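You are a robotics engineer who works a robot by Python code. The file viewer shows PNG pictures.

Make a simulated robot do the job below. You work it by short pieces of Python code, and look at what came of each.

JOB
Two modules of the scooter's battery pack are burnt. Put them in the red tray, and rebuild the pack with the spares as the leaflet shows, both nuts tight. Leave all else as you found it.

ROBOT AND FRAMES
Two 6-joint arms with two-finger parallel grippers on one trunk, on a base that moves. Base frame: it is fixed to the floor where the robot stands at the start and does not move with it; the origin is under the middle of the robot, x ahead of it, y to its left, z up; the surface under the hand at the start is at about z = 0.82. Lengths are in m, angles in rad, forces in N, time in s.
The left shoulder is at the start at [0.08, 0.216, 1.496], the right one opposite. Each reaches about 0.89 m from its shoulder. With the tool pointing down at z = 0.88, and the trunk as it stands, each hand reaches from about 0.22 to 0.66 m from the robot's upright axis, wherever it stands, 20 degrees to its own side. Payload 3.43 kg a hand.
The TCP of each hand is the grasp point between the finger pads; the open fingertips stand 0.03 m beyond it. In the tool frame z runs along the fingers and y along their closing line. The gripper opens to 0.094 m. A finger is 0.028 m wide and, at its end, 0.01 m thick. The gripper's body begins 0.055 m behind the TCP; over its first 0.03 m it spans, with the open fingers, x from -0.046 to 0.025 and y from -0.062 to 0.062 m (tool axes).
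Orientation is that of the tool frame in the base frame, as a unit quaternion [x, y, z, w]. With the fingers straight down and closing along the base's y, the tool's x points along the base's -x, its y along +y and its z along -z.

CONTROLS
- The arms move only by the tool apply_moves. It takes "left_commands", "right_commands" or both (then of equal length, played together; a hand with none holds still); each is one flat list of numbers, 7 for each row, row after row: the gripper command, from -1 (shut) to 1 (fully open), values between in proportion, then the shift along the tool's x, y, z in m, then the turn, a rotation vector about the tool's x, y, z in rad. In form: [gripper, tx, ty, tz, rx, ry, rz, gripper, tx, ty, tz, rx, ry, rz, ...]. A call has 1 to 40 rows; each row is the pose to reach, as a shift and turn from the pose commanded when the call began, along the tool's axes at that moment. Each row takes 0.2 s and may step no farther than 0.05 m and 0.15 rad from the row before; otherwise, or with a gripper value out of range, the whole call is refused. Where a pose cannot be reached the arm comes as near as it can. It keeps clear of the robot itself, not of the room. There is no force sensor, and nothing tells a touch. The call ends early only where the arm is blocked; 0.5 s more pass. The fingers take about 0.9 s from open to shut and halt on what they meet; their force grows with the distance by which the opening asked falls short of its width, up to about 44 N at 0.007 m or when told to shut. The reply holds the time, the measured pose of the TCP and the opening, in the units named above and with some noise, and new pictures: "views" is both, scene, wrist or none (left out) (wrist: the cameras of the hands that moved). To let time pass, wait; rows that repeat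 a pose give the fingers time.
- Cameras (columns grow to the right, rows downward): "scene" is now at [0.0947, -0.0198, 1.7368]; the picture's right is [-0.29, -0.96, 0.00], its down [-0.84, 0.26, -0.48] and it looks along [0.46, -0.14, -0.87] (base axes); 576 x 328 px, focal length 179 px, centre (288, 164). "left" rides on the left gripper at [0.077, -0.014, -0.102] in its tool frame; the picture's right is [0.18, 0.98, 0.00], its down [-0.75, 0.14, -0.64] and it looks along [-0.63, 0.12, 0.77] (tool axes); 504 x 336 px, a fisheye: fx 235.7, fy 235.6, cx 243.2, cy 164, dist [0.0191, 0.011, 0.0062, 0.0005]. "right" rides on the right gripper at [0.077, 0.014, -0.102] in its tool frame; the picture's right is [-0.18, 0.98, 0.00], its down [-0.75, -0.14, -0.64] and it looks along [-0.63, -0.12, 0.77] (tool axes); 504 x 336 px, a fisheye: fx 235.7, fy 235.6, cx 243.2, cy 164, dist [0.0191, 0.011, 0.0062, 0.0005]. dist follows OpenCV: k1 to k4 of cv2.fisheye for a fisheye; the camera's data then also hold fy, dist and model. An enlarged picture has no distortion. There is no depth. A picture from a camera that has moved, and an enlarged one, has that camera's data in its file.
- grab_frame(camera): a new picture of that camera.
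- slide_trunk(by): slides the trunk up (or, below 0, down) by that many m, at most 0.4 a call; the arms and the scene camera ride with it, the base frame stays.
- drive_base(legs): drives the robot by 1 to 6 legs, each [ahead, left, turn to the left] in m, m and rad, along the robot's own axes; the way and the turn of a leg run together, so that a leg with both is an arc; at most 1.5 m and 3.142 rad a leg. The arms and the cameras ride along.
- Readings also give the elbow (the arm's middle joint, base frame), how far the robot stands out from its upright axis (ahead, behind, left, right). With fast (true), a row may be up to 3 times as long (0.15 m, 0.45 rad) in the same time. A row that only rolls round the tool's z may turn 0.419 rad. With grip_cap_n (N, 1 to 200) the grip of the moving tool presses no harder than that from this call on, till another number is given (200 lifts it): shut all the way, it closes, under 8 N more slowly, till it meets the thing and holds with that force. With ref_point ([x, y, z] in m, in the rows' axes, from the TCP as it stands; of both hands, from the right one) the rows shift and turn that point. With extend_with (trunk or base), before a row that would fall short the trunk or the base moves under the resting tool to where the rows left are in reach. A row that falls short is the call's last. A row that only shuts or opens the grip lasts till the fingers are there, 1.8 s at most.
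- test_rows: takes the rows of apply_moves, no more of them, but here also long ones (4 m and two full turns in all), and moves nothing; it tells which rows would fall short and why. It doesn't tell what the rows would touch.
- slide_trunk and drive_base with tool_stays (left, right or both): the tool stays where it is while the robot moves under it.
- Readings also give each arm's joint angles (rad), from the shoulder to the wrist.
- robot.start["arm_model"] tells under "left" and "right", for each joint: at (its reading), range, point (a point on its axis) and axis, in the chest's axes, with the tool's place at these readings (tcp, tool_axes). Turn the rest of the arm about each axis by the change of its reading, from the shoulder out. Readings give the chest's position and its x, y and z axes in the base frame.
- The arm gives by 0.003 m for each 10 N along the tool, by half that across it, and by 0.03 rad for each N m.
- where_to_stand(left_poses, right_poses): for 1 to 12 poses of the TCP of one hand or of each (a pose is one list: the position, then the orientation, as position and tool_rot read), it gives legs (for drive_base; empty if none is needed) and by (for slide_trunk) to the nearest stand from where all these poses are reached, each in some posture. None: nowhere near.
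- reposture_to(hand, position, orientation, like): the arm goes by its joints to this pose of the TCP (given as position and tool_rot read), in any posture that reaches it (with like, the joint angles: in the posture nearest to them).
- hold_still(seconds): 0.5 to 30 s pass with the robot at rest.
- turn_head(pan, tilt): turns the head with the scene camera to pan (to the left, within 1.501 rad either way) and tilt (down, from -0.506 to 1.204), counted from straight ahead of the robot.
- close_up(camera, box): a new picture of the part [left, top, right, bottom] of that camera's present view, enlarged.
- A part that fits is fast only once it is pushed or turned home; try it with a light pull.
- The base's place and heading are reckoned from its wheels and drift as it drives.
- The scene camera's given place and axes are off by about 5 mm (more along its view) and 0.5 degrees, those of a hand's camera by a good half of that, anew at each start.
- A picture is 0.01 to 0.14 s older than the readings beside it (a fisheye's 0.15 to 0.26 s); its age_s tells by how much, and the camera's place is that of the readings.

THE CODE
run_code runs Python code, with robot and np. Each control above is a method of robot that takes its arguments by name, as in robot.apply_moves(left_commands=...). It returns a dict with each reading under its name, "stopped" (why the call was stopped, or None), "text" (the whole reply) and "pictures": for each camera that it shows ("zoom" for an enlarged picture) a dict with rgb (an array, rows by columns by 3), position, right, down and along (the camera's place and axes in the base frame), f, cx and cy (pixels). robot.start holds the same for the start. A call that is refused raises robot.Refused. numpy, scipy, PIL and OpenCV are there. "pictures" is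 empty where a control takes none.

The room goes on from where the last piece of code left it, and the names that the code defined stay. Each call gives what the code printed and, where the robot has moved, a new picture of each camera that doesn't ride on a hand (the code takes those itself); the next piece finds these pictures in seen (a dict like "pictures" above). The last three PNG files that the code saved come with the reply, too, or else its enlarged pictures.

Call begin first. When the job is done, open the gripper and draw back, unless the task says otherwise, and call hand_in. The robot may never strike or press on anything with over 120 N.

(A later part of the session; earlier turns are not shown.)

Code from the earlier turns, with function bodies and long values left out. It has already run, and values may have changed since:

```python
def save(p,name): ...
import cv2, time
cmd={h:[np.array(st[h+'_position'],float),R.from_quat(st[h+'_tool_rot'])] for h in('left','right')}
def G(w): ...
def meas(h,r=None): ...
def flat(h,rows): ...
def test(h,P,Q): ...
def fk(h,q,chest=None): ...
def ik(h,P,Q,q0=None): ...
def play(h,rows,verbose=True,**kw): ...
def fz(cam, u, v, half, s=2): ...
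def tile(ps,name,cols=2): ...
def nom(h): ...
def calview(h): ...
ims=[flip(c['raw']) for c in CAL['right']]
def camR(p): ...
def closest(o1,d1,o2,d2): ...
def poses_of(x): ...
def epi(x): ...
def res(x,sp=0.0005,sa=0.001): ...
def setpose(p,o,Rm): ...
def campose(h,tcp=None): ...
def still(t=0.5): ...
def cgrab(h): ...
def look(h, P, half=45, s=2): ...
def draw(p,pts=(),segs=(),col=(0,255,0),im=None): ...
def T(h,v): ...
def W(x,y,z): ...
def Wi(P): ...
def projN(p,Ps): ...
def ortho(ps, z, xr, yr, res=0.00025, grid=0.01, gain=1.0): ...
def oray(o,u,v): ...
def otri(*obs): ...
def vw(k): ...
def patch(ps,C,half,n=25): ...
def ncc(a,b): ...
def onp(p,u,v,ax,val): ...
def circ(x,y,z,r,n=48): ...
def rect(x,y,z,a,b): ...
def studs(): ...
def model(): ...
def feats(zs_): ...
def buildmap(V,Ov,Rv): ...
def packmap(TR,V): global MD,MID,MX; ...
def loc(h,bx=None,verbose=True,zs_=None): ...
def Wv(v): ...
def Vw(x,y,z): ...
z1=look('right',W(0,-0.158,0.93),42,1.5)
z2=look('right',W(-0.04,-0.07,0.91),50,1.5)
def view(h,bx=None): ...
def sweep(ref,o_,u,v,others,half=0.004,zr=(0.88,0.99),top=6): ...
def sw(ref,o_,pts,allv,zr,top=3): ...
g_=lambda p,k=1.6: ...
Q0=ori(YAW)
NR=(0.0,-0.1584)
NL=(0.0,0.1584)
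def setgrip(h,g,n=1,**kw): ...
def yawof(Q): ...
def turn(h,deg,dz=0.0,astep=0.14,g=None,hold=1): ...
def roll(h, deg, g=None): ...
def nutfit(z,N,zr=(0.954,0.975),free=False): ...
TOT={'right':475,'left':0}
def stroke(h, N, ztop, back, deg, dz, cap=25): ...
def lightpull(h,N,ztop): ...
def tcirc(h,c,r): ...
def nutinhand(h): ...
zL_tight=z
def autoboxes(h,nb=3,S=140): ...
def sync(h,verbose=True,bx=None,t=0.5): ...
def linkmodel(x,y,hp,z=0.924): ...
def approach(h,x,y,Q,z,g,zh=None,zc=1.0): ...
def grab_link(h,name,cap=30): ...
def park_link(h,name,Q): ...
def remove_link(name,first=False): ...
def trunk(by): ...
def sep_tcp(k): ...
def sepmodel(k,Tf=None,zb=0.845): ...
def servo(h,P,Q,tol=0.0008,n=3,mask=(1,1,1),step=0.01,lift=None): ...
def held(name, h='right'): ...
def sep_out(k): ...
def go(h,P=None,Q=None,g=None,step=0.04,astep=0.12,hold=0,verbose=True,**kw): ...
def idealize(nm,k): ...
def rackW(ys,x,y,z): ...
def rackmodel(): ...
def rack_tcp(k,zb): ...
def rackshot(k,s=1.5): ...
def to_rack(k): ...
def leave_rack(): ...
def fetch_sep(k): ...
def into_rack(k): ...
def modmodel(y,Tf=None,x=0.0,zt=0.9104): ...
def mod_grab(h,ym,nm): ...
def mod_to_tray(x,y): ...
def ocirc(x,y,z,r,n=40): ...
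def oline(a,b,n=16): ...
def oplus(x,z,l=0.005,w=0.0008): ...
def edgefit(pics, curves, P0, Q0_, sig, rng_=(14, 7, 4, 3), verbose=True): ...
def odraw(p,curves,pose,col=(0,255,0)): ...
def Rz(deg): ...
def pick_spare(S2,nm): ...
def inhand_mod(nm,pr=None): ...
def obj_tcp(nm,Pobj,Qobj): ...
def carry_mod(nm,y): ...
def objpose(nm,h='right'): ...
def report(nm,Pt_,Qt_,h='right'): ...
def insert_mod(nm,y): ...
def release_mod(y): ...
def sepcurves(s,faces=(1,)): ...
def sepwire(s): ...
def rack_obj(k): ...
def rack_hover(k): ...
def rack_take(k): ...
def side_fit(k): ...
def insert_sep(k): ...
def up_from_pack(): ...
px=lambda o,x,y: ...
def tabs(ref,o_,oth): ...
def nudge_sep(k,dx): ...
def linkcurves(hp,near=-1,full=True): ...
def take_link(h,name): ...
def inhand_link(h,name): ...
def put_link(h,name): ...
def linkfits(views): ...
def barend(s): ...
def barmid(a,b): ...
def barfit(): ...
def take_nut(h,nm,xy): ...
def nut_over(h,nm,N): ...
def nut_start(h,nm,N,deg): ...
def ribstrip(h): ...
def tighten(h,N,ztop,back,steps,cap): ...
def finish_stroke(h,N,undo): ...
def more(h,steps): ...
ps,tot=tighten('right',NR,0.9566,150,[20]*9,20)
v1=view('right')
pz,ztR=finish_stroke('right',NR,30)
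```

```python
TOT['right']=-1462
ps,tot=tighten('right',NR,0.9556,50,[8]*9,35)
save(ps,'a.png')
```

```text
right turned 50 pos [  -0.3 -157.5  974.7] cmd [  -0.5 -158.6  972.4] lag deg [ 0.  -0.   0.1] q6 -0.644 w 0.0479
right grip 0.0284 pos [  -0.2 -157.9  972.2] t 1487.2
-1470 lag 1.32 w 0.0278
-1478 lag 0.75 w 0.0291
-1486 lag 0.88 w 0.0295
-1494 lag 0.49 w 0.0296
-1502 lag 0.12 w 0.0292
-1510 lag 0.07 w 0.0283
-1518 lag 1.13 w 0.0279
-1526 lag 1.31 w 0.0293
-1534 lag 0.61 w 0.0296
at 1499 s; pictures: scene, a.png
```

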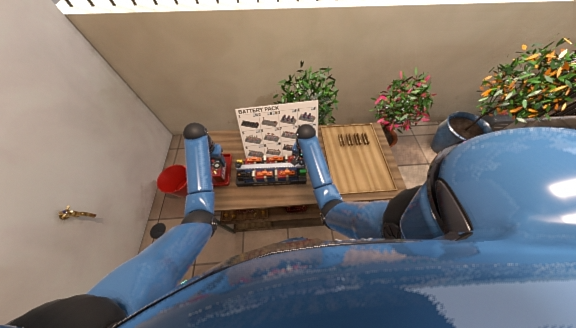

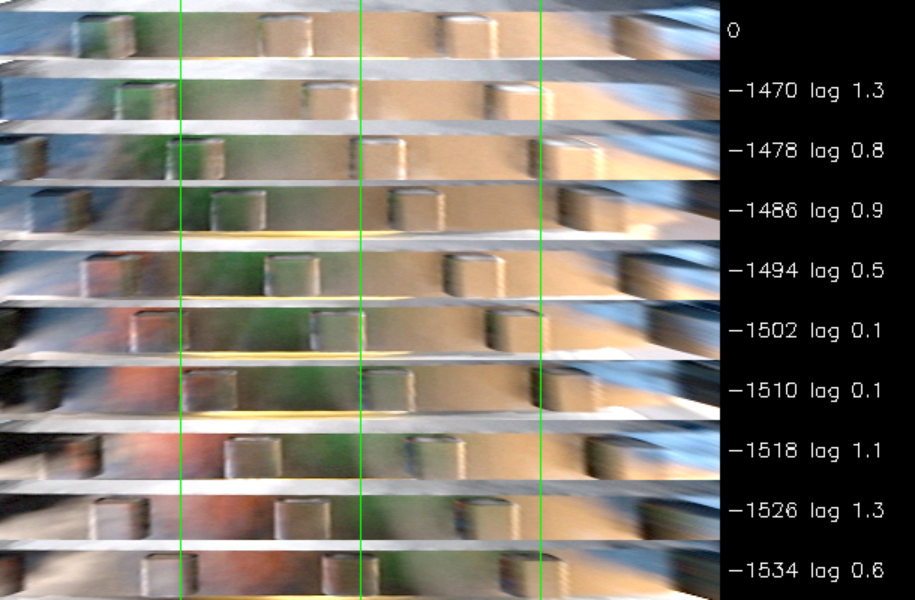

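```python
TOT['right']=-1462
pz,ztR=finish_stroke('right',NR,22)
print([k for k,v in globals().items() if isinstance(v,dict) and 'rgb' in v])
save(pz,'a.png')
```

```text
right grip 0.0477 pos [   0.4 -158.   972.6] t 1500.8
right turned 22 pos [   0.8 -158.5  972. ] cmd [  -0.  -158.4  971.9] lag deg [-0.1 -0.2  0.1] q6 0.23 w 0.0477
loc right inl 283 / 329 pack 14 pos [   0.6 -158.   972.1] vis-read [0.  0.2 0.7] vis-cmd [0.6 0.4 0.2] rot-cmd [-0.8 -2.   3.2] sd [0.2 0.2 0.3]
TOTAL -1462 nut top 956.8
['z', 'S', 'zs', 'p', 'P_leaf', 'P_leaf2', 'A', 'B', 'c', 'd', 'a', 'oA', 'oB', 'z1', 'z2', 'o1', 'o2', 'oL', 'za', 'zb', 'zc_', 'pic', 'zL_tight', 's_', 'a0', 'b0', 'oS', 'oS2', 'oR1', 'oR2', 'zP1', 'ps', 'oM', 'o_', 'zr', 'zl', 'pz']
at 1502 s; pictures: scene, a.png
```

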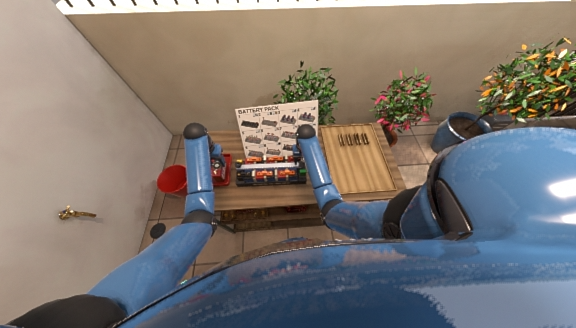

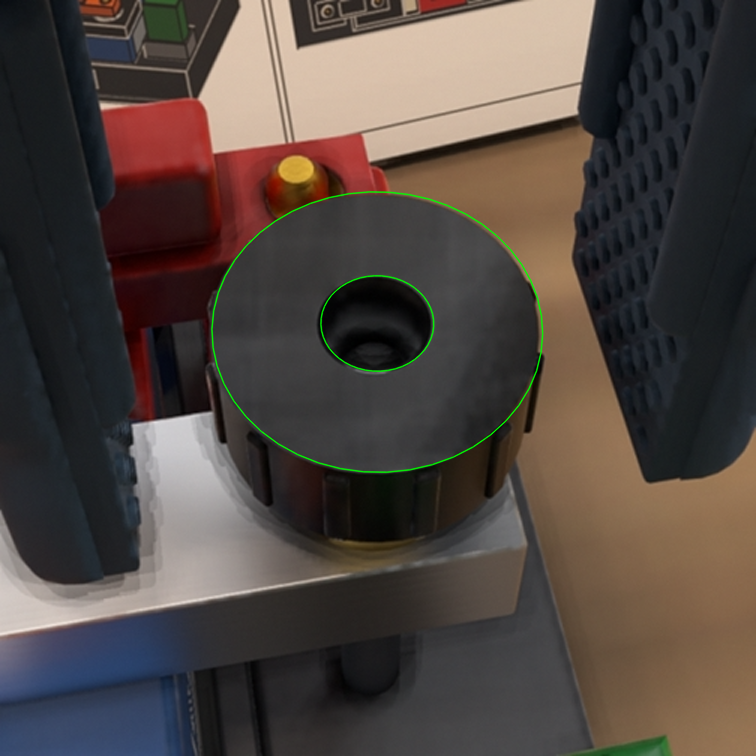

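```python
zR_end=look('right',W(*NR,0.95),55,1.5)
go('right',W(*NR,1.01),Q0)
go('right',W(-0.02,-0.24,1.02),Q0)
go('left',W(*NL,1.01),Q0); sync('left')
go('left',W(*NL,0.995),Q0); sync('left')
go('left',W(*NL,0.9735),Q0); sync('left')
z=look('left',W(*NL,0.95),55,1.5); b=nutfit(z,NL); print(b)
zL_a=z
tile([z,zL_tight],'a.png',2)
```

```text
right at [ 0.4994 -0.2225  1.0104] err mm [0.4 0.  0.4] ang [-0.  -0.1  0.1] w 0.0477 t 1502.8
right at [ 0.4581 -0.2998  1.0195] err mm [-1.6 -3.1 -0.5] ang [-0.  -0.1  0.1] w 0.0477 t 1504.5
left at [0.5764 0.0834 1.0113] err mm [-0.  -1.3  1.3] ang [-0.1  0.1  0. ] w 0.0481 t 1505.7
loc left inl 683 / 806 pack 6 pos [   1.2  156.4 1010.1] vis-read [ 0.7 -0.5 -1.2] vis-cmd [ 1.2 -2.   0.1] rot-cmd [-2.9  1.6 -0.8] sd [0.3 0.1 0.3]
left at [0.5756 0.0864 0.994 ] err mm [-0.8  1.7 -1. ] ang [-0.1  0.1  0. ] w 0.0481 t 1506.9
loc left inl 547 / 645 pack 5 pos [ -0.5 159.7 994.3] vis-read [ 0.5 -0.3  0.3] vis-cmd [-0.5  1.3 -0.7] rot-cmd [-3.2  1.5 -0.9] sd [0.3 0.1 0.3]
left at [0.5763 0.0837 0.975 ] err mm [-0.1 -1.   1.5] ang [0.2 0.1 0. ] w 0.0481 t 1508.1
loc left inl 295 / 332 pack 9 pos [ -0.1 158.3 974.7] vis-read [ 0.1  0.9 -0.3] vis-cmd [-0.1 -0.1  1.2] rot-cmd [ 4.4  2.5 -1.4] sd [0.2 0.2 0.4]
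(np.float32(48.853428), np.float64(0.9563999999999997), np.float64(0.0))
at 1509 s; pictures: scene, a.png
```

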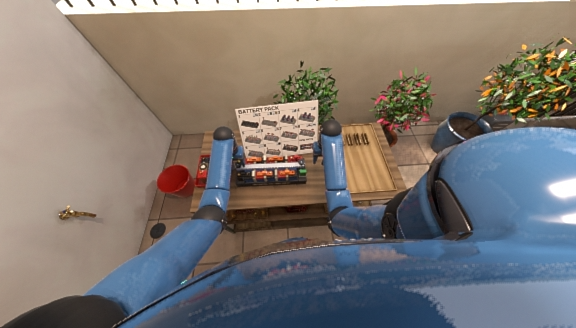

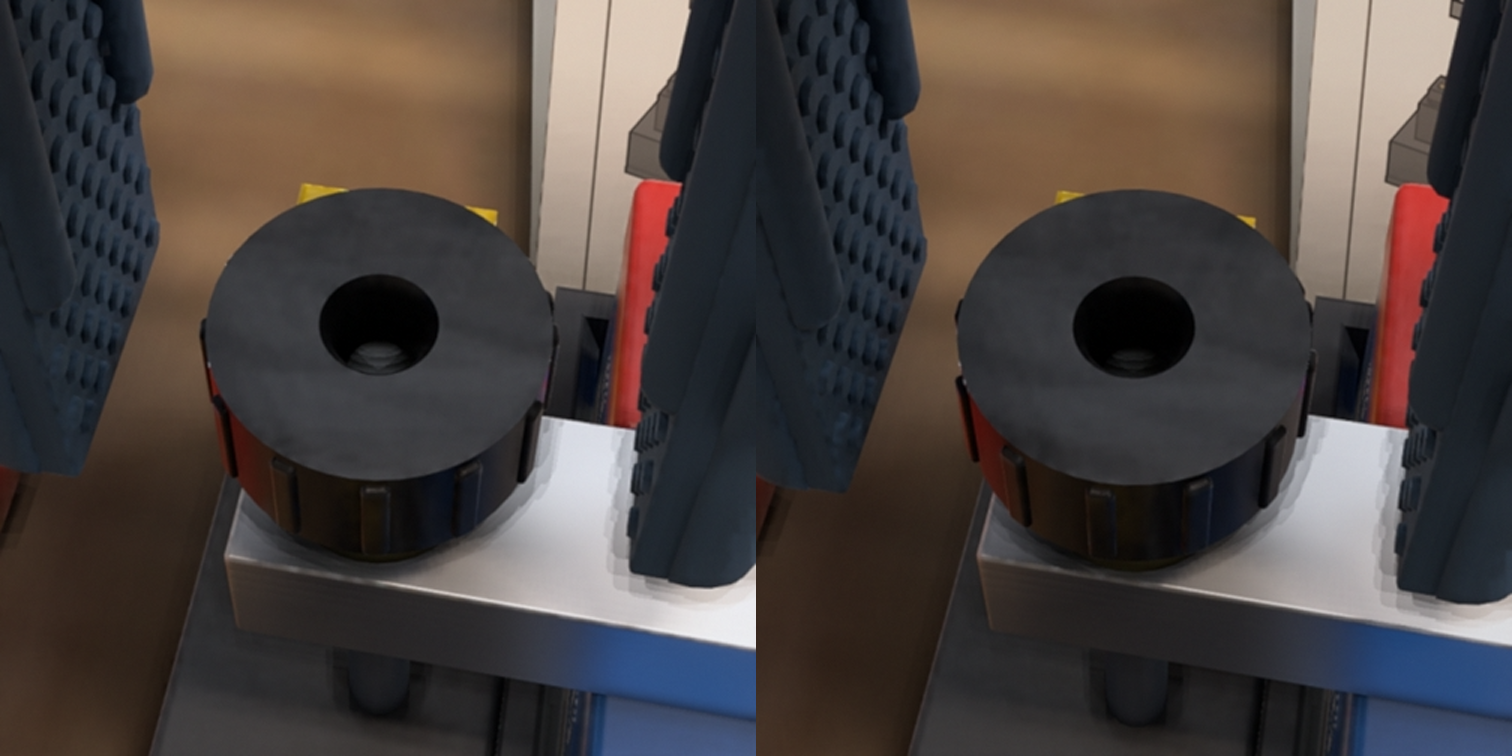

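```python
ps,tot=tighten('left',NL,0.9556,50,[8]*9,35)
save(ps,'a.png')
```

```text
left turned 50 pos [ -1.6 156.4 975.6] cmd [ -0.1 158.3 974.7] lag deg [ 0.1 -0.2  0.5] q6 0.894 w 0.0481
left grip 0.0294 pos [ -0.1 158.3 972.2] t 1511.6
-1649 lag 0.35 w 0.0293
-1657 lag 0.26 w 0.0283
-1665 lag 0.96 w 0.0283
-1673 lag 1.04 w 0.0292
-1681 lag 0.67 w 0.0295
-1689 lag 0.52 w 0.0295
-1697 lag 0.07 w 0.0289
-1705 lag 0.2 w 0.0282
-1713 lag 1.06 w 0.0287
at 1523 s; pictures: scene, a.png
```

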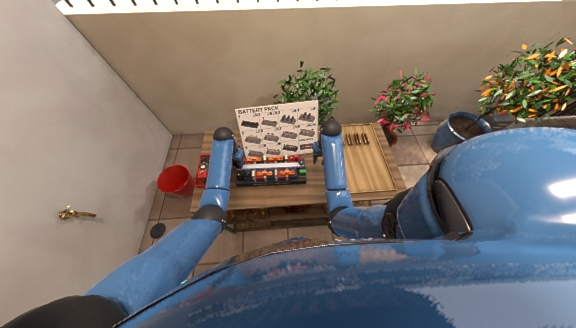

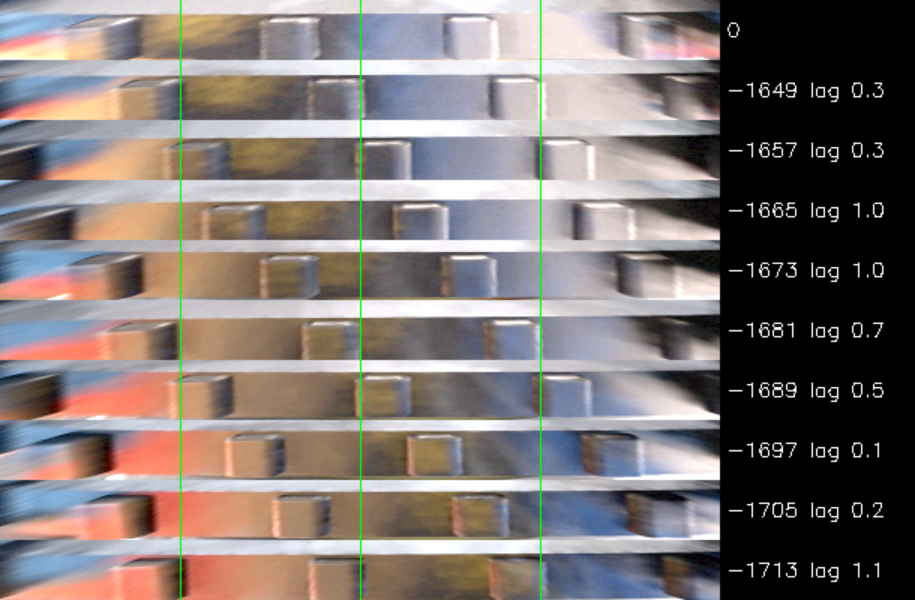

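```python
TOT['left']=-1641
pz,ztL=finish_stroke('left',NL,22)
zL_b=look('left',W(*NL,0.95),55,1.5)
tile([zL_a,zL_b],'a.png',2)
```

```text
left grip 0.0476 pos [ -0.8 158.9 974.2] t 1524.0
left turned 22 pos [ -0.3 159.  971.7] cmd [  0.  158.4 971.9] lag deg [-0.2 -0.1  0.3] q6 0.016 w 0.0476
loc left inl 493 / 568 pack 11 pos [  0.4 159.2 972. ] vis-read [0.3 0.2 0.6] vis-cmd [0.4 0.8 0.1] rot-cmd [-2.7 -2.7  1. ] sd [0.2 0.2 0.3]
TOTAL -1641 nut top 956.2
at 1525 s; pictures: scene, a.png
```

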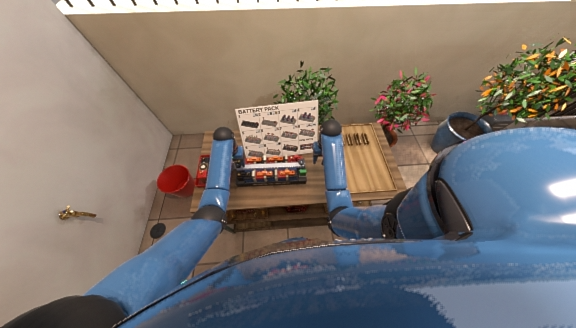

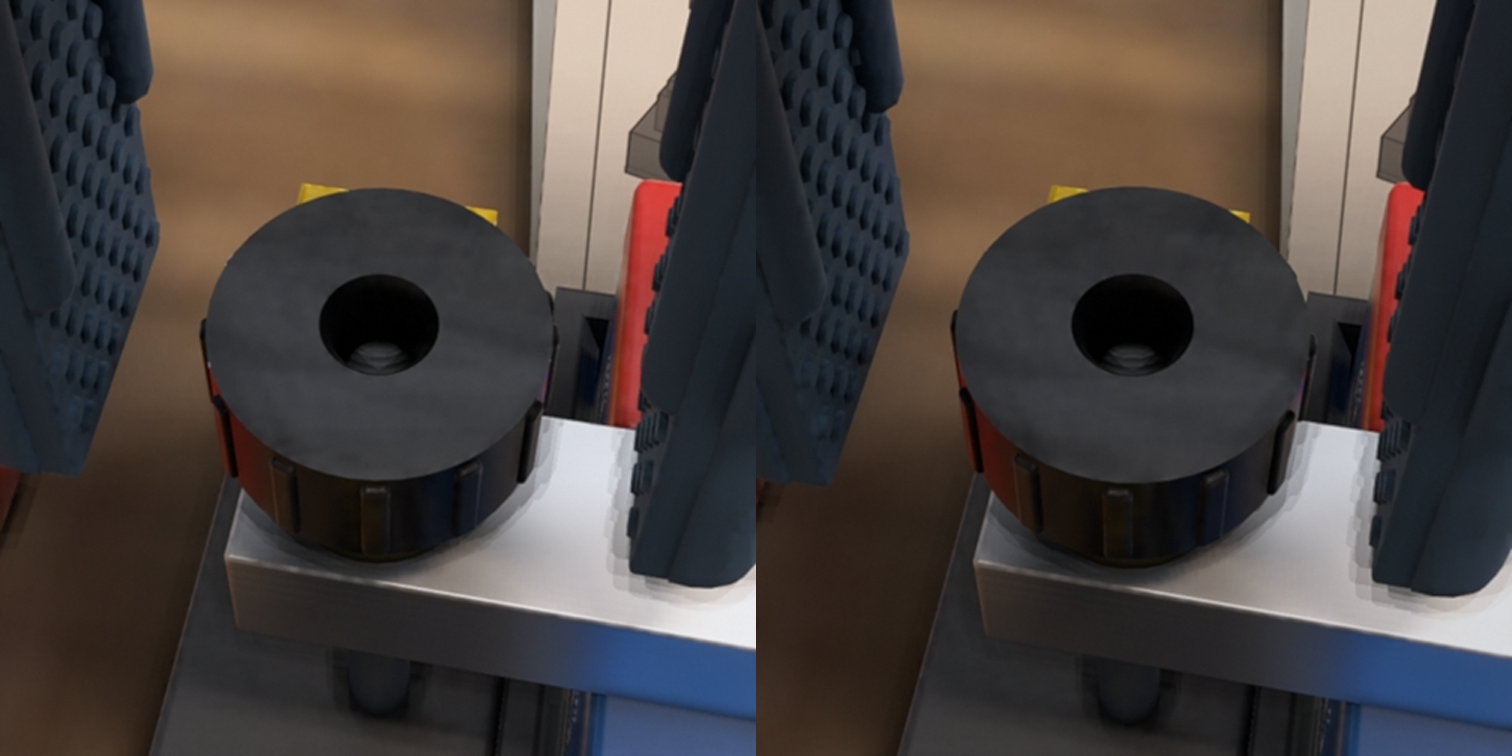

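```python
import os
print(sorted(os.listdir('.')))
def desc(v):
    try: return (v['rgb'].shape, np.round(Wi(np.array(v['position']))*1000))
    except Exception as e: return None
for k in ['z1','z2','za','zb','zc_','a0','b0','zr','zl','zP1','pic','A','B','c','d','a','s_','zs','S']:
    print(k,desc(globals()[k]))
for k,v in list(globals().items()):
    if isinstance(v,(list,tuple)) and len(v)>0 and isinstance(v[0],dict) and 'rgb' in v[0]:
        print('list',k,len(v),desc(v[0]))
    if isinstance(v,dict) and 'rgb' not in v and len(v)>0 and k[0]!='_':
        print('dict',k,list(v.keys())[:12])
```

```text
['.link', '.mark', '.new', '.shown', 'a.png', 'b.png', 'c.png', 'cal.pkl', 'now.json', 'pics', 'printed.txt']
z1 ((756, 756, 3), array([-194., -104., 1101.]))
z2 ((756, 756, 3), array([-194., -104., 1101.]))
za ((504, 504, 3), array([-191.,  338., 1024.]))
zb ((756, 756, 3), array([   9., -238.,  989.]))
zc_ ((756, 756, 3), array([ -15., -235., 1079.]))
a0 ((756, 756, 3), array([  27., -211., 1064.]))
b0 ((756, 756, 3), array([  26., -212., 1072.]))
zr ((756, 756, 3), array([ -78., -197., 1122.]))
zl ((756, 756, 3), array([ -35.,  174., 1145.]))
zP1 ((1008, 1008, 3), array([ -57.,  -41., 1126.]))
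pic ((756, 756, 3), array([ -73.,  146., 1077.]))
A ((672, 1008, 3), array([-160.,  -21., 1120.]))
B ((672, 1008, 3), array([-124.,  -40., 1147.]))
c ((756, 756, 3), array([ -53.,  207., 1058.]))
d ((756, 756, 3), array([ -54.,  206., 1071.]))
a ((756, 756, 3), array([ -73.,  147., 1068.]))
s_ None
zs ((328, 576, 3), array([-442.,  -61., 1737.]))
S ((328, 576, 3), array([-442.,  -61., 1737.]))
dict seen ['scene']
dict r ['stopped', 'text', 'clock', 'left_position', 'left_tool_rot', 'left_grip_width', 'left_joint angles', 'left_elbow', 'right_position', 'right_tool_rot', 'right_grip_width', 'right_joint angles']
dict st ['stopped', 'text', 'clock', 'left_position', 'left_tool_rot', 'left_grip_width', 'left_joint angles', 'left_elbow', 'right_position', 'right_tool_rot', 'right_grip_width', 'right_joint angles']
dict cmd ['left', 'right']
dict grip ['left', 'right']
dict last ['r']
dict AM ['left', 'right']
dict CAL ['left', 'right']
list ims 10 ((336, 504, 3), array([ -41., -319., 1144.]))
dict s0 ['x', 'cost', 'fun', 'jac', 'grad', 'optimality', 'active_mask', 'nfev', 'njev', 'status', 'message', 'success']
dict s1 ['x', 'cost', 'fun', 'jac', 'grad', 'optimality', 'active_mask', 'nfev', 'njev', 'status', 'message', 'success']
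dict s2 ['x', 'cost', 'fun', 'jac', 'grad', 'optimality', 'active_mask', 'nfev', 'njev', 'status', 'message', 'success']
dict NOM ['left', 'right']
dict sT ['x', 'cost', 'fun', 'jac', 'grad', 'optimality', 'active_mask', 'nfev', 'njev', 'status', 'message', 'success']
dict CAM ['left', 'right']
dict RAW ['left', 'right']
list out 2 ((756, 756, 3), array([-201.,  277., 1106.]))
dict pts ['nutL', 'nutR', 'sB1', 'sB2', 'sB3', 'sB4', 'sB5', 'sBT', 'sFT', 'sF1', 'sF2', 'sF3']
dict PT ['nutL', 'nutR', 'sB1', 'sB2', 'sB3', 'sB4', 'sB5', 'sBT', 'sFT', 'sF1', 'sF2', 'sF3']
list ref 4 ((336, 504, 3), array([ -49.,    0., 1135.]))
list vT1 4 ((336, 504, 3), array([ -23., -424., 1151.]))
list vT2 4 ((336, 504, 3), array([  62., -428., 1153.]))
list vT3 4 ((336, 504, 3), array([  52., -291., 1142.]))
list vT4 4 ((336, 504, 3), array([ -84., -429., 1138.]))
list vT5 4 ((336, 504, 3), array([-141., -353., 1115.]))
dict FZ ['left', 'right']
list vL1 4 ((336, 504, 3), array([-130.,  304., 1130.]))
list vL2 4 ((336, 504, 3), array([ -38.,  254., 1139.]))
list ZS 3 ((328, 576, 3), array([-442.,  -61., 1737.]))
list o 3 ((756, 756, 3), array([-188.,  336.,  987.]))
dict TOT ['right', 'left']
dict PARK ['nutR', 'nutL', 'bar', 'black', 'red', 'F45', 'F23', 'B34', 'B12']
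dict LINK ['black', 'red', 'F23', 'F45', 'B12', 'B34']
dict PICK ['black', 'red', 'F45', 'F23', 'B34', 'B12', 'sep4', 'sep2', 'sep3', 'sep1', 'm2', 'm4']
list vS1 4 ((336, 504, 3), array([ -84.,  -41., 1119.]))
list vS2 4 ((336, 504, 3), array([ -55.,  112., 1125.]))
list vS3 4 ((336, 504, 3), array([-181.,  -15., 1090.]))
list vR1 4 ((336, 504, 3), array([ 101., -444., 1080.]))
list vR2 4 ((336, 504, 3), array([  79., -546., 1084.]))
dict SEP [1, 2, 3, 4]
dict SLOT [4, 2, 3, 1]
list vP1 4 ((336, 504, 3), array([ -57.,  -41., 1126.]))
list vP2 4 ((336, 504, 3), array([ -23.,   65., 1124.]))
dict INH ['B', 'A', 'sep1', 'sep2', 'sep3', 'sep4', 'B12', 'B34', 'F23', 'F45', 'red', 'black']
list vM 4 ((336, 504, 3), array([ -67.,    2., 1132.]))
list vN 4 ((336, 504, 3), array([-144.,   86., 1108.]))
list vO 4 ((336, 504, 3), array([-113., -111., 1123.]))
list vA 4 ((336, 504, 3), array([-107.,  150., 1117.]))
list vB 4 ((336, 504, 3), array([ -71.,   37., 1133.]))
list vC 4 ((336, 504, 3), array([-193.,   67., 1086.]))
list vD 4 ((336, 504, 3), array([-109., -156., 1129.]))
list vE 4 ((336, 504, 3), array([-195.,  -65., 1097.]))
list vF 4 ((336, 504, 3), array([ -66.,  -23., 1134.]))
list v1 4 ((336, 504, 3), array([ -59., -106., 1079.]))
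at 1525 s; pictures: none, as the robot has not moved
```

```python
def small(p,w=500):
    im=p['rgb']; return dict(rgb=cv2.resize(im,(w,w),interpolation=cv2.INTER_AREA))
tile([small(globals()[k]) for k in ['z1','zb','zc_','a0','b0','zr']],'a.png',3)
for i,v in enumerate(ims): print(i,desc(v))
```

```text
0 ((336, 504, 3), array([ -41., -319., 1144.]))
1 ((336, 504, 3), array([ -85., -197., 1140.]))
2 ((336, 504, 3), array([ -33., -191., 1144.]))
3 ((336, 504, 3), array([-106., -166., 1149.]))
4 ((336, 504, 3), array([-142.,  -48., 1145.]))
5 ((336, 504, 3), array([ -63.,  -38., 1151.]))
6 ((336, 504, 3), array([-178.,  -61., 1116.]))
7 ((336, 504, 3), array([-118.,   63., 1135.]))
8 ((336, 504, 3), array([ -66.,   77., 1136.]))
9 ((336, 504, 3), array([   6.,  141., 1146.]))
at 1525 s; pictures: a.png
```

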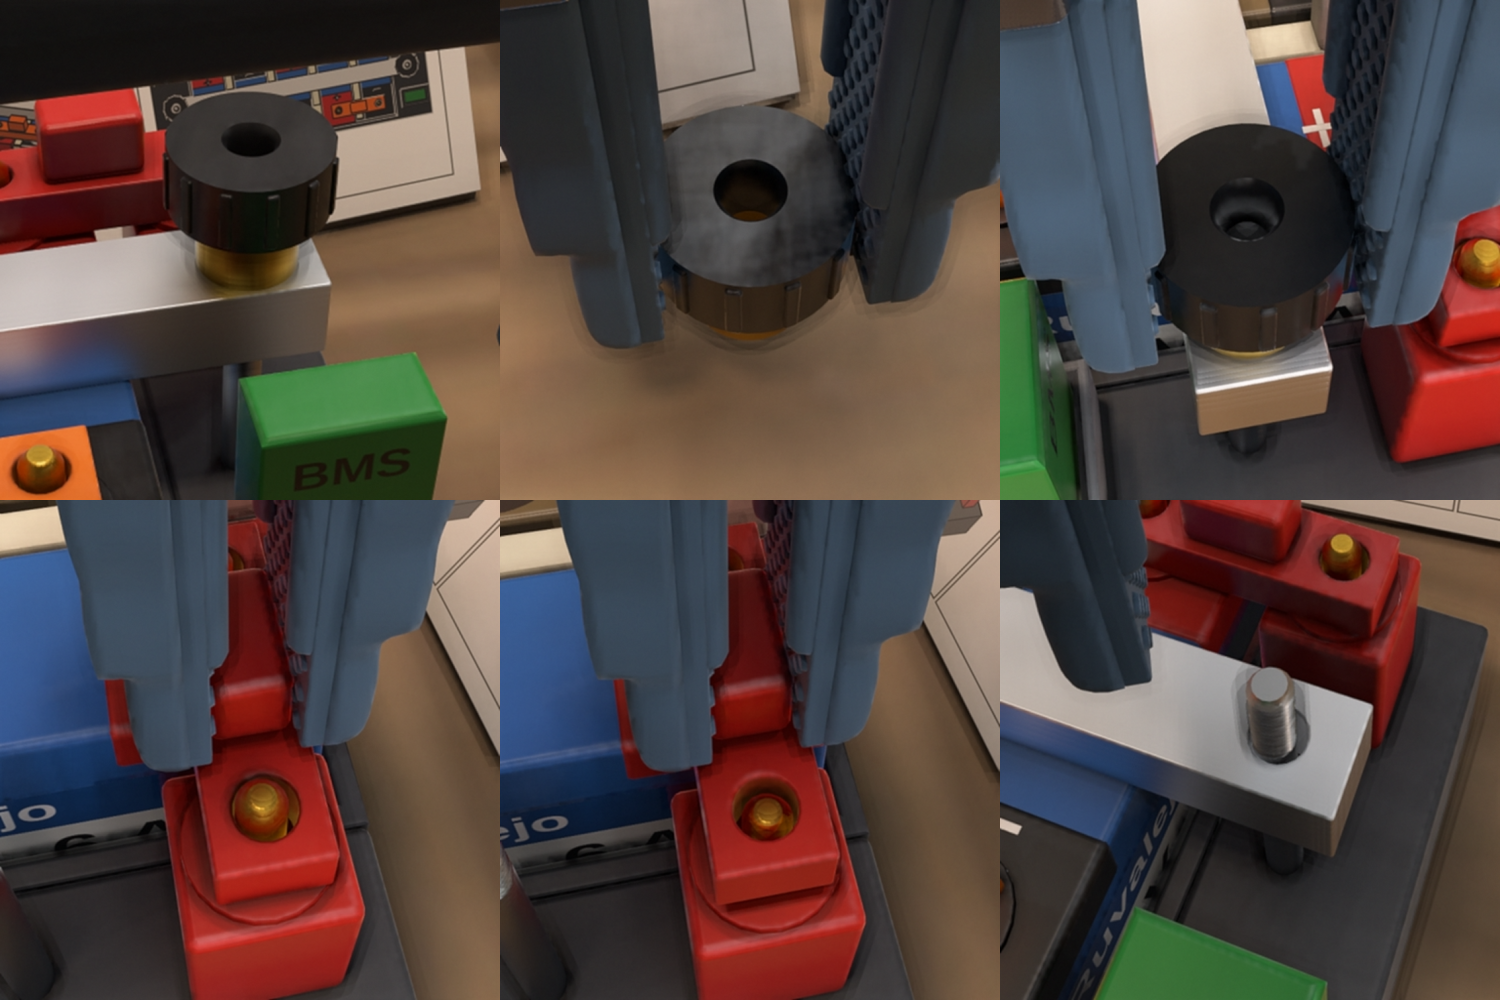

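```python
print(z1.keys()); 
if 'tcp' in z1: print(np.round(Wi(z1['tcp'][0])*1000,1), z1['tcp'][1].as_quat())
ps,tot=tighten('left',NL,0.9556,30,[7]*6,200)
TOT['left']=-1644
pz,ztL=finish_stroke('left',NL,12)
zL_c=look('left',W(*NL,0.95),55,1.5)
save(ps,'a.png')
tile([zL_b,zL_c],'b.png',2)
```

```text
dict_keys(['position', 'right', 'down', 'along', 'f', 'cx', 'cy', 'age_s', 'rgb', 'fy', 'tcp'])
[-100.2 -120.4 1010. ] [ 0.122   0.9889 -0.0121  0.0842]
left turned 30 pos [  0.2 159.7 973.1] cmd [  0.4 159.2 972. ] lag deg [0.1 0.1 0.5] q6 0.543 w 0.0476
left grip 0.0281 pos [ -1.5 157.2 972.9] t 1527.6
-1648 lag 0.92 w 0.0279
-1655 lag 0.8 w 0.0277
-1662 lag 1.61 w 0.0285
-1669 lag 1.38 w 0.0297
-1676 lag 0.97 w 0.0295
-1683 lag 0.76 w 0.0295
left grip 0.0476 pos [  0.4 157.8 972.3] t 1536.9
left turned 12 pos [  0.  157.3 972. ] cmd [  0.  158.4 972. ] lag deg [0.  0.2 0.2] q6 0.014 w 0.0476
loc left inl 476 / 541 pack 7 pos [  1.2 158.3 971.4] vis-read [ 1.2  1.  -0.7] vis-cmd [ 1.2 -0.1 -0.6] rot-cmd [-0.   3.8 -0.5] sd [0.3 0.2 0.3]
TOTAL -1644 nut top 956.4
at 1538 s; pictures: scene, a.png, b.png
```

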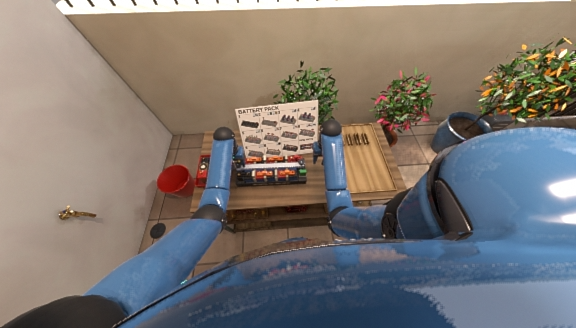

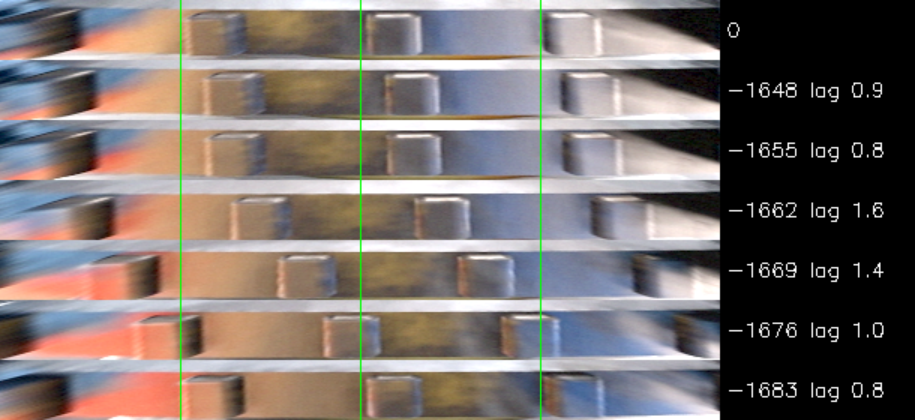

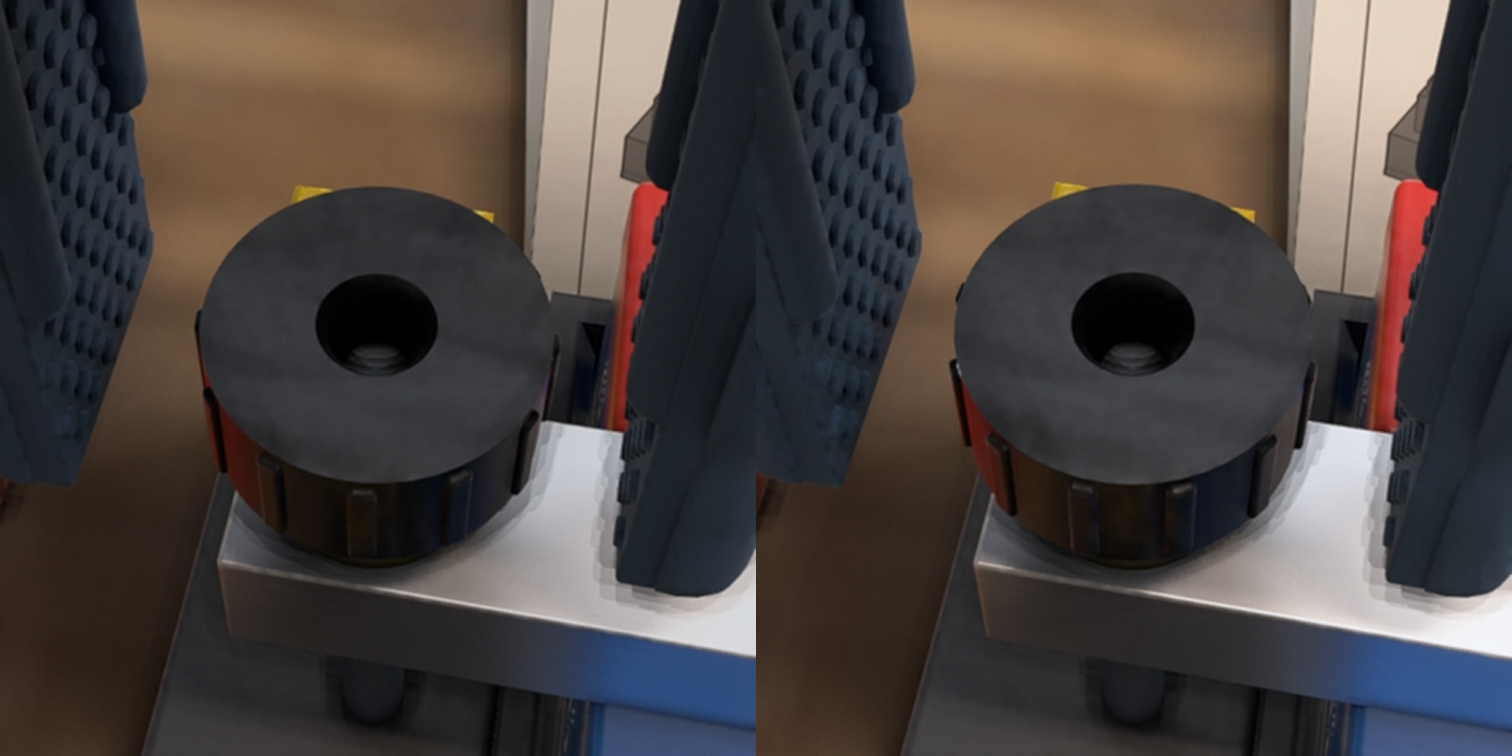

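```python
go('left',W(*NL,1.01),Q0)
go('left',W(-0.02,0.24,1.02),Q0)
go('right',W(*NR,1.01),Q0); sync('right')
go('right',W(*NR,0.995),Q0); sync('right')
go('right',W(*NR,0.9735),Q0); sync('right')
zR_a=look('right',W(*NR,0.95),55,1.5)
ps,tot=tighten('right',NR,0.9556,50,[7]*9,200)
TOT['right']=-1462
pz,ztR=finish_stroke('right',NR,13)
zR_b=look('right',W(*NR,0.95),55,1.5)
save(ps,'a.png')
tile([zR_a,zR_b],'b.png',2)
```

```text
left at [0.5726 0.0839 1.0135] err mm [-3.8 -0.8  3.5] ang [-0.  -0.3  0.4] w 0.0476 t 1538.6
left at [0.5765 0.1694 1.0238] err mm [-0.5  0.7  3.8] ang [-0.  -0.2  0.2] w 0.0476 t 1539.7
right at [ 0.4968 -0.2238  1.0101] err mm [-2.2 -1.3  0.1] ang [-0.1 -0.1  0.1] w 0.0477 t 1540.8
loc right inl 501 / 580 pack 14 pos [  -1.3 -159.3 1009.3] vis-read [ 0.1  0.6 -0.6] vis-cmd [-1.3 -0.9 -0.7] rot-cmd [ 0.5 -0.6  1.2] sd [0.2 0.2 0.2]
right at [ 0.4996 -0.2212  0.9955] err mm [0.6 1.3 0.5] ang [-0.1  0.   0.1] w 0.0477 t 1541.9
loc right inl 528 / 597 pack 13 pos [   0.7 -157.3  996.1] vis-read [0.7 0.1 0.6] vis-cmd [0.7 1.1 1.1] rot-cmd [ 0.9 -0.9  1.6] sd [0.2 0.2 0.2]
right at [ 0.4994 -0.2218  0.9735] err mm [0.4 0.7 0. ] ang [-0.1  0.1 -0.5] w 0.0477 t 1543.0
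loc right inl 279 / 323 pack 14 pos [   1.  -157.9  973.5] vis-read [ 0.7 -0.4 -0.4] vis-cmd [ 1.   0.5 -0. ] rot-cmd [-0.8  1.  -7.2] sd [0.2 0.2 0.3]
right turned 50 pos [   1.  -158.   974.9] cmd [   1.  -157.9  973.5] lag deg [ 0.  -0.1  0.2] q6 -0.641 w 0.0477
right grip 0.028 pos [  -1.2 -159.1  972.7] t 1546.6
-1469 lag 1.46 w 0.0274
-1476 lag 1.4 w 0.0287
-1483 lag 1.3 w 0.0293
-1490 lag 0.82 w 0.0297
-1497 lag 0.7 w 0.0293
-1504 lag 0.48 w 0.0289
-1511 lag 0.58 w 0.0279
-1518 lag 1.44 w 0.0282
-1525 lag 1.32 w 0.029
right grip 0.0484 pos [  -1.  -160.4  971.7] t 1558.8
right turned 13 pos [  -2.  -159.6  972. ] cmd [  -0.  -158.4  971.9] lag deg [ 0.1 -0.1  0.1] q6 0.232 w 0.0484
loc right inl 281 / 334 pack 14 pos [  -1.2 -159.8  971.9] vis-read [ 0.5 -0.   0.3] vis-cmd [-1.2 -1.4 -0.1] rot-cmd [ 2.7 -0.   1.1] sd [0.2 0.2 0.3]
TOTAL -1462 nut top 956.4
at 1560 s; pictures: scene, a.png, b.png
```

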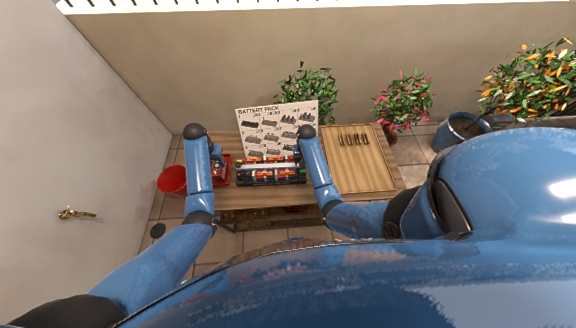

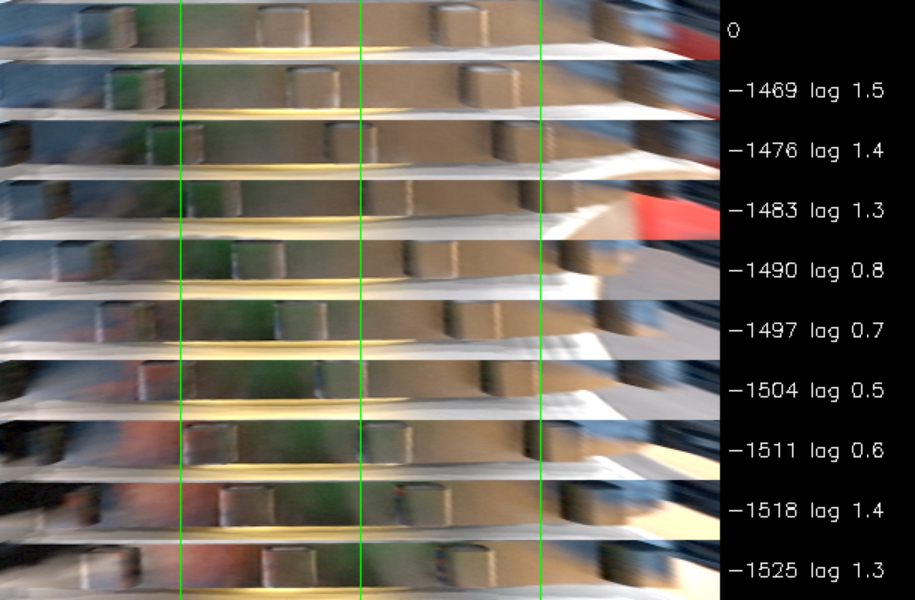

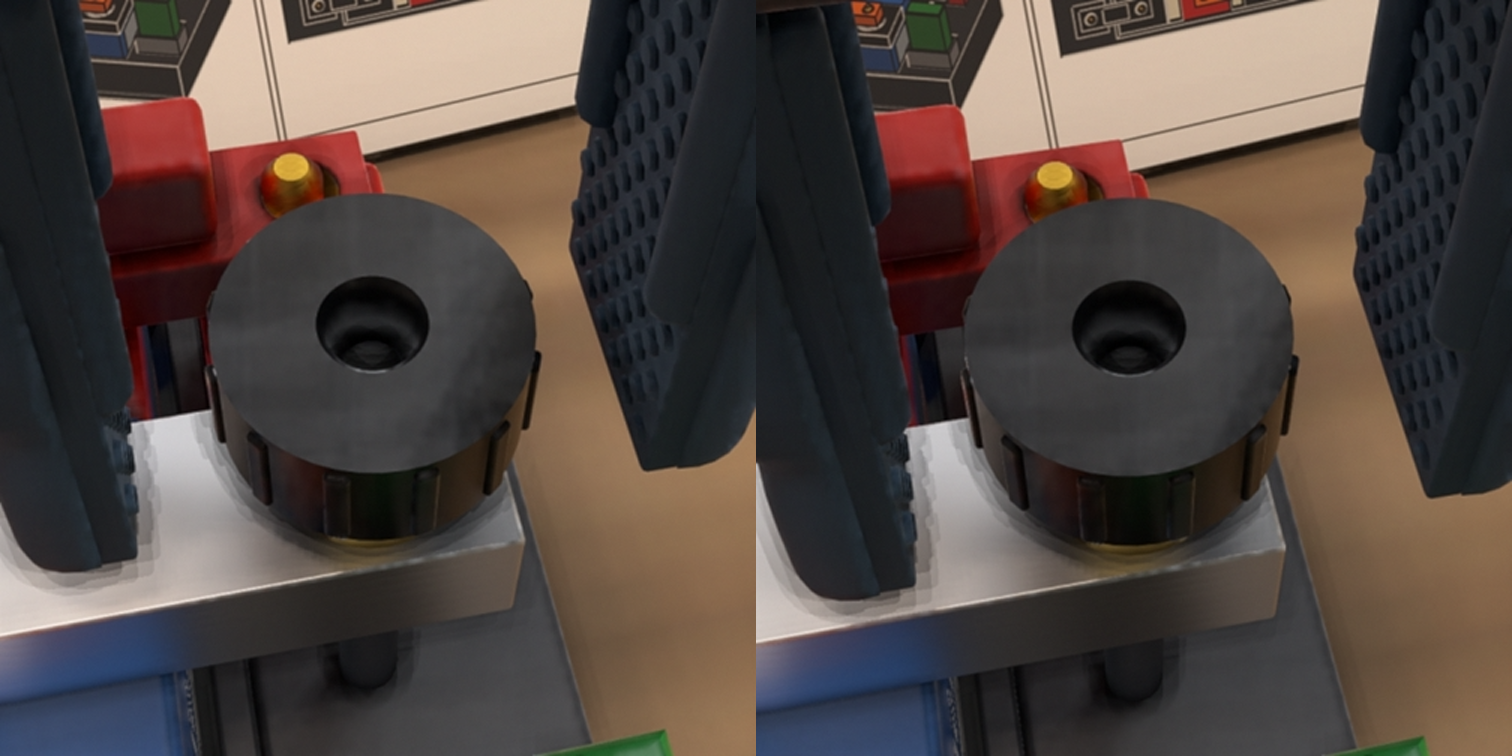

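```python
go('right',W(*NR,1.015),Q0)
go('right',z1['tcp'][0],z1['tcp'][1]); sync('right')
go('right',z1['tcp'][0],z1['tcp'][1],verbose=False); sync('right')
print(z1['f'],z2['f'],z1['cx'],z1['cy'])
# the point z1 was aimed at
al=np.array(z1['along']); o=np.array(z1['position']); t=(0.94-o[2])/al[2]; Pa=o+t*al; print(Wi(Pa))
zz=look('right',Pa,40,1.5); print(zz['f'])
tile([z1,zz],'a.png',2)
```

```text
right at [ 0.4974 -0.2218  1.014 ] err mm [-1.6  0.7 -1. ] ang [-0.3  0.   0.1] w 0.0484 t 1560.8
right at [ 0.41   -0.1582  1.0081] err mm [-1.1  2.9 -1.9] ang [-0.1 -0.2 -0. ] w 0.0484 t 1561.9
loc right inl 79 / 95 pack 13 pos [-102.3 -117.3 1008.6] vis-read [0.1 0.6 0.3] vis-cmd [-2.1  3.1 -1.3] rot-cmd [-0.3 -2.9  1.2] sd [0.3 0.4 0.4]
loc right inl 143 / 164 pack 16 pos [ -99.  -120.9 1010.3] vis-read [-0.4  0.6  0.1] vis-cmd [ 1.3 -0.6  0.3] rot-cmd [-0.1 -2.4  1.5] sd [0.3 0.3 0.3]
2055.1499999999996 1559.8500000000001 201.40000000000003 390.70000000000005
[-0.0095 -0.1345  0.94  ]
2184.3
at 1564 s; pictures: scene, a.png
```

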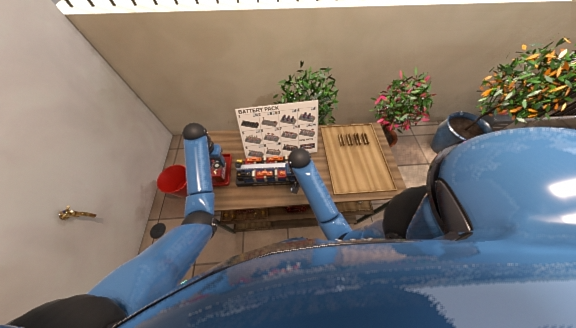

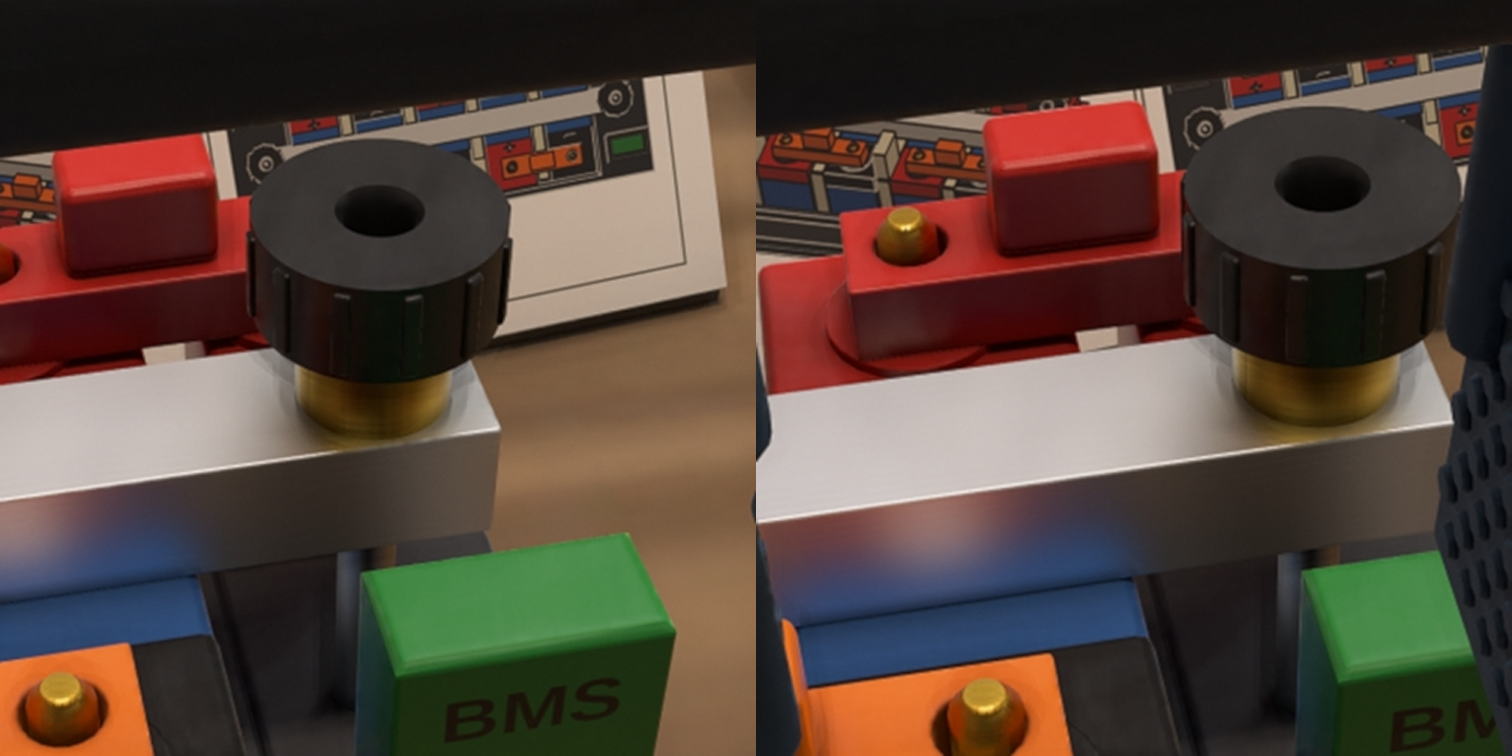

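```python
def warpto(src,dst,Pref):
    # plane through Pref, facing the camera
    H_,W_=dst['rgb'].shape[:2]; u,v=np.meshgrid(np.arange(W_),np.arange(H_))
    d=np.array(dst['along'])[None,None]+((u-dst['cx'])/dst['f'])[...,None]*np.array(dst['right'])+((v-dst['cy'])/dst['f'])[...,None]*np.array(dst['down'])
    o=np.array(dst['position']); t=(Pref-o)@np.array(dst['along'])
    uu,vv=projN(src,o+t*d)
    return cv2.remap(src['rgb'],uu.astype(np.float32),vv.astype(np.float32),cv2.INTER_CUBIC)
zz=look('right',W(*NR,0.932),44,1.5)
wz=warpto(zz,z1,W(*NR,0.94))
def shift(a,b,box,m=25):
    l,t,r_,bt=box; ga=cv2.GaussianBlur(cv2.cvtColor(a,7).astype(np.float32),(0,0),1.2); gb=cv2.GaussianBlur(cv2.cvtColor(b,7).astype(np.float32),(0,0),1.2)
    res=cv2.matchTemplate(gb[t-m:bt+m,l-m:r_+m],ga[t:bt,l:r_],cv2.TM_CCOEFF_NORMED); res=cv2.resize(res,None,fx=5,fy=5,interpolation=cv2.INTER_CUBIC); _,mx,_,lo=cv2.minMaxLoc(res)
    return round((lo[0]+.5)/5-.5-m,1),round((lo[1]+.5)/5-.5-m,1),round(mx,2)
for n_,bx_ in dict(nuthole=(320,170,440,250),collar=(290,375,460,450),barcorner=(460,400,520,470),barbottom=(150,550,230,600),bms=(350,520,690,690),module=(130,610,230,700),redlink=(45,125,230,290)).items(): print(n_,shift(z1['rgb'],wz,bx_))
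print('mm per px', np.linalg.norm(W(*NR,0.94)-z1['position'])/z1['f']*1000)
tile([z1,dict(rgb=wz)],'a.png',2)
```

```text
nuthole (-1.4, -0.6, 1.0)
collar (-1.2, 1.6, 0.96)
barcorner (2.6, 4.8, 0.8)
barbottom (3.2, 4.8, 1.0)
bms (-25.4, 6.6, 0.34)
module (-6.4, 1.6, 0.94)
redlink (3.4, -6.4, 0.82)
mm per px 0.12543024034983297
at 1564 s; pictures: a.png
```

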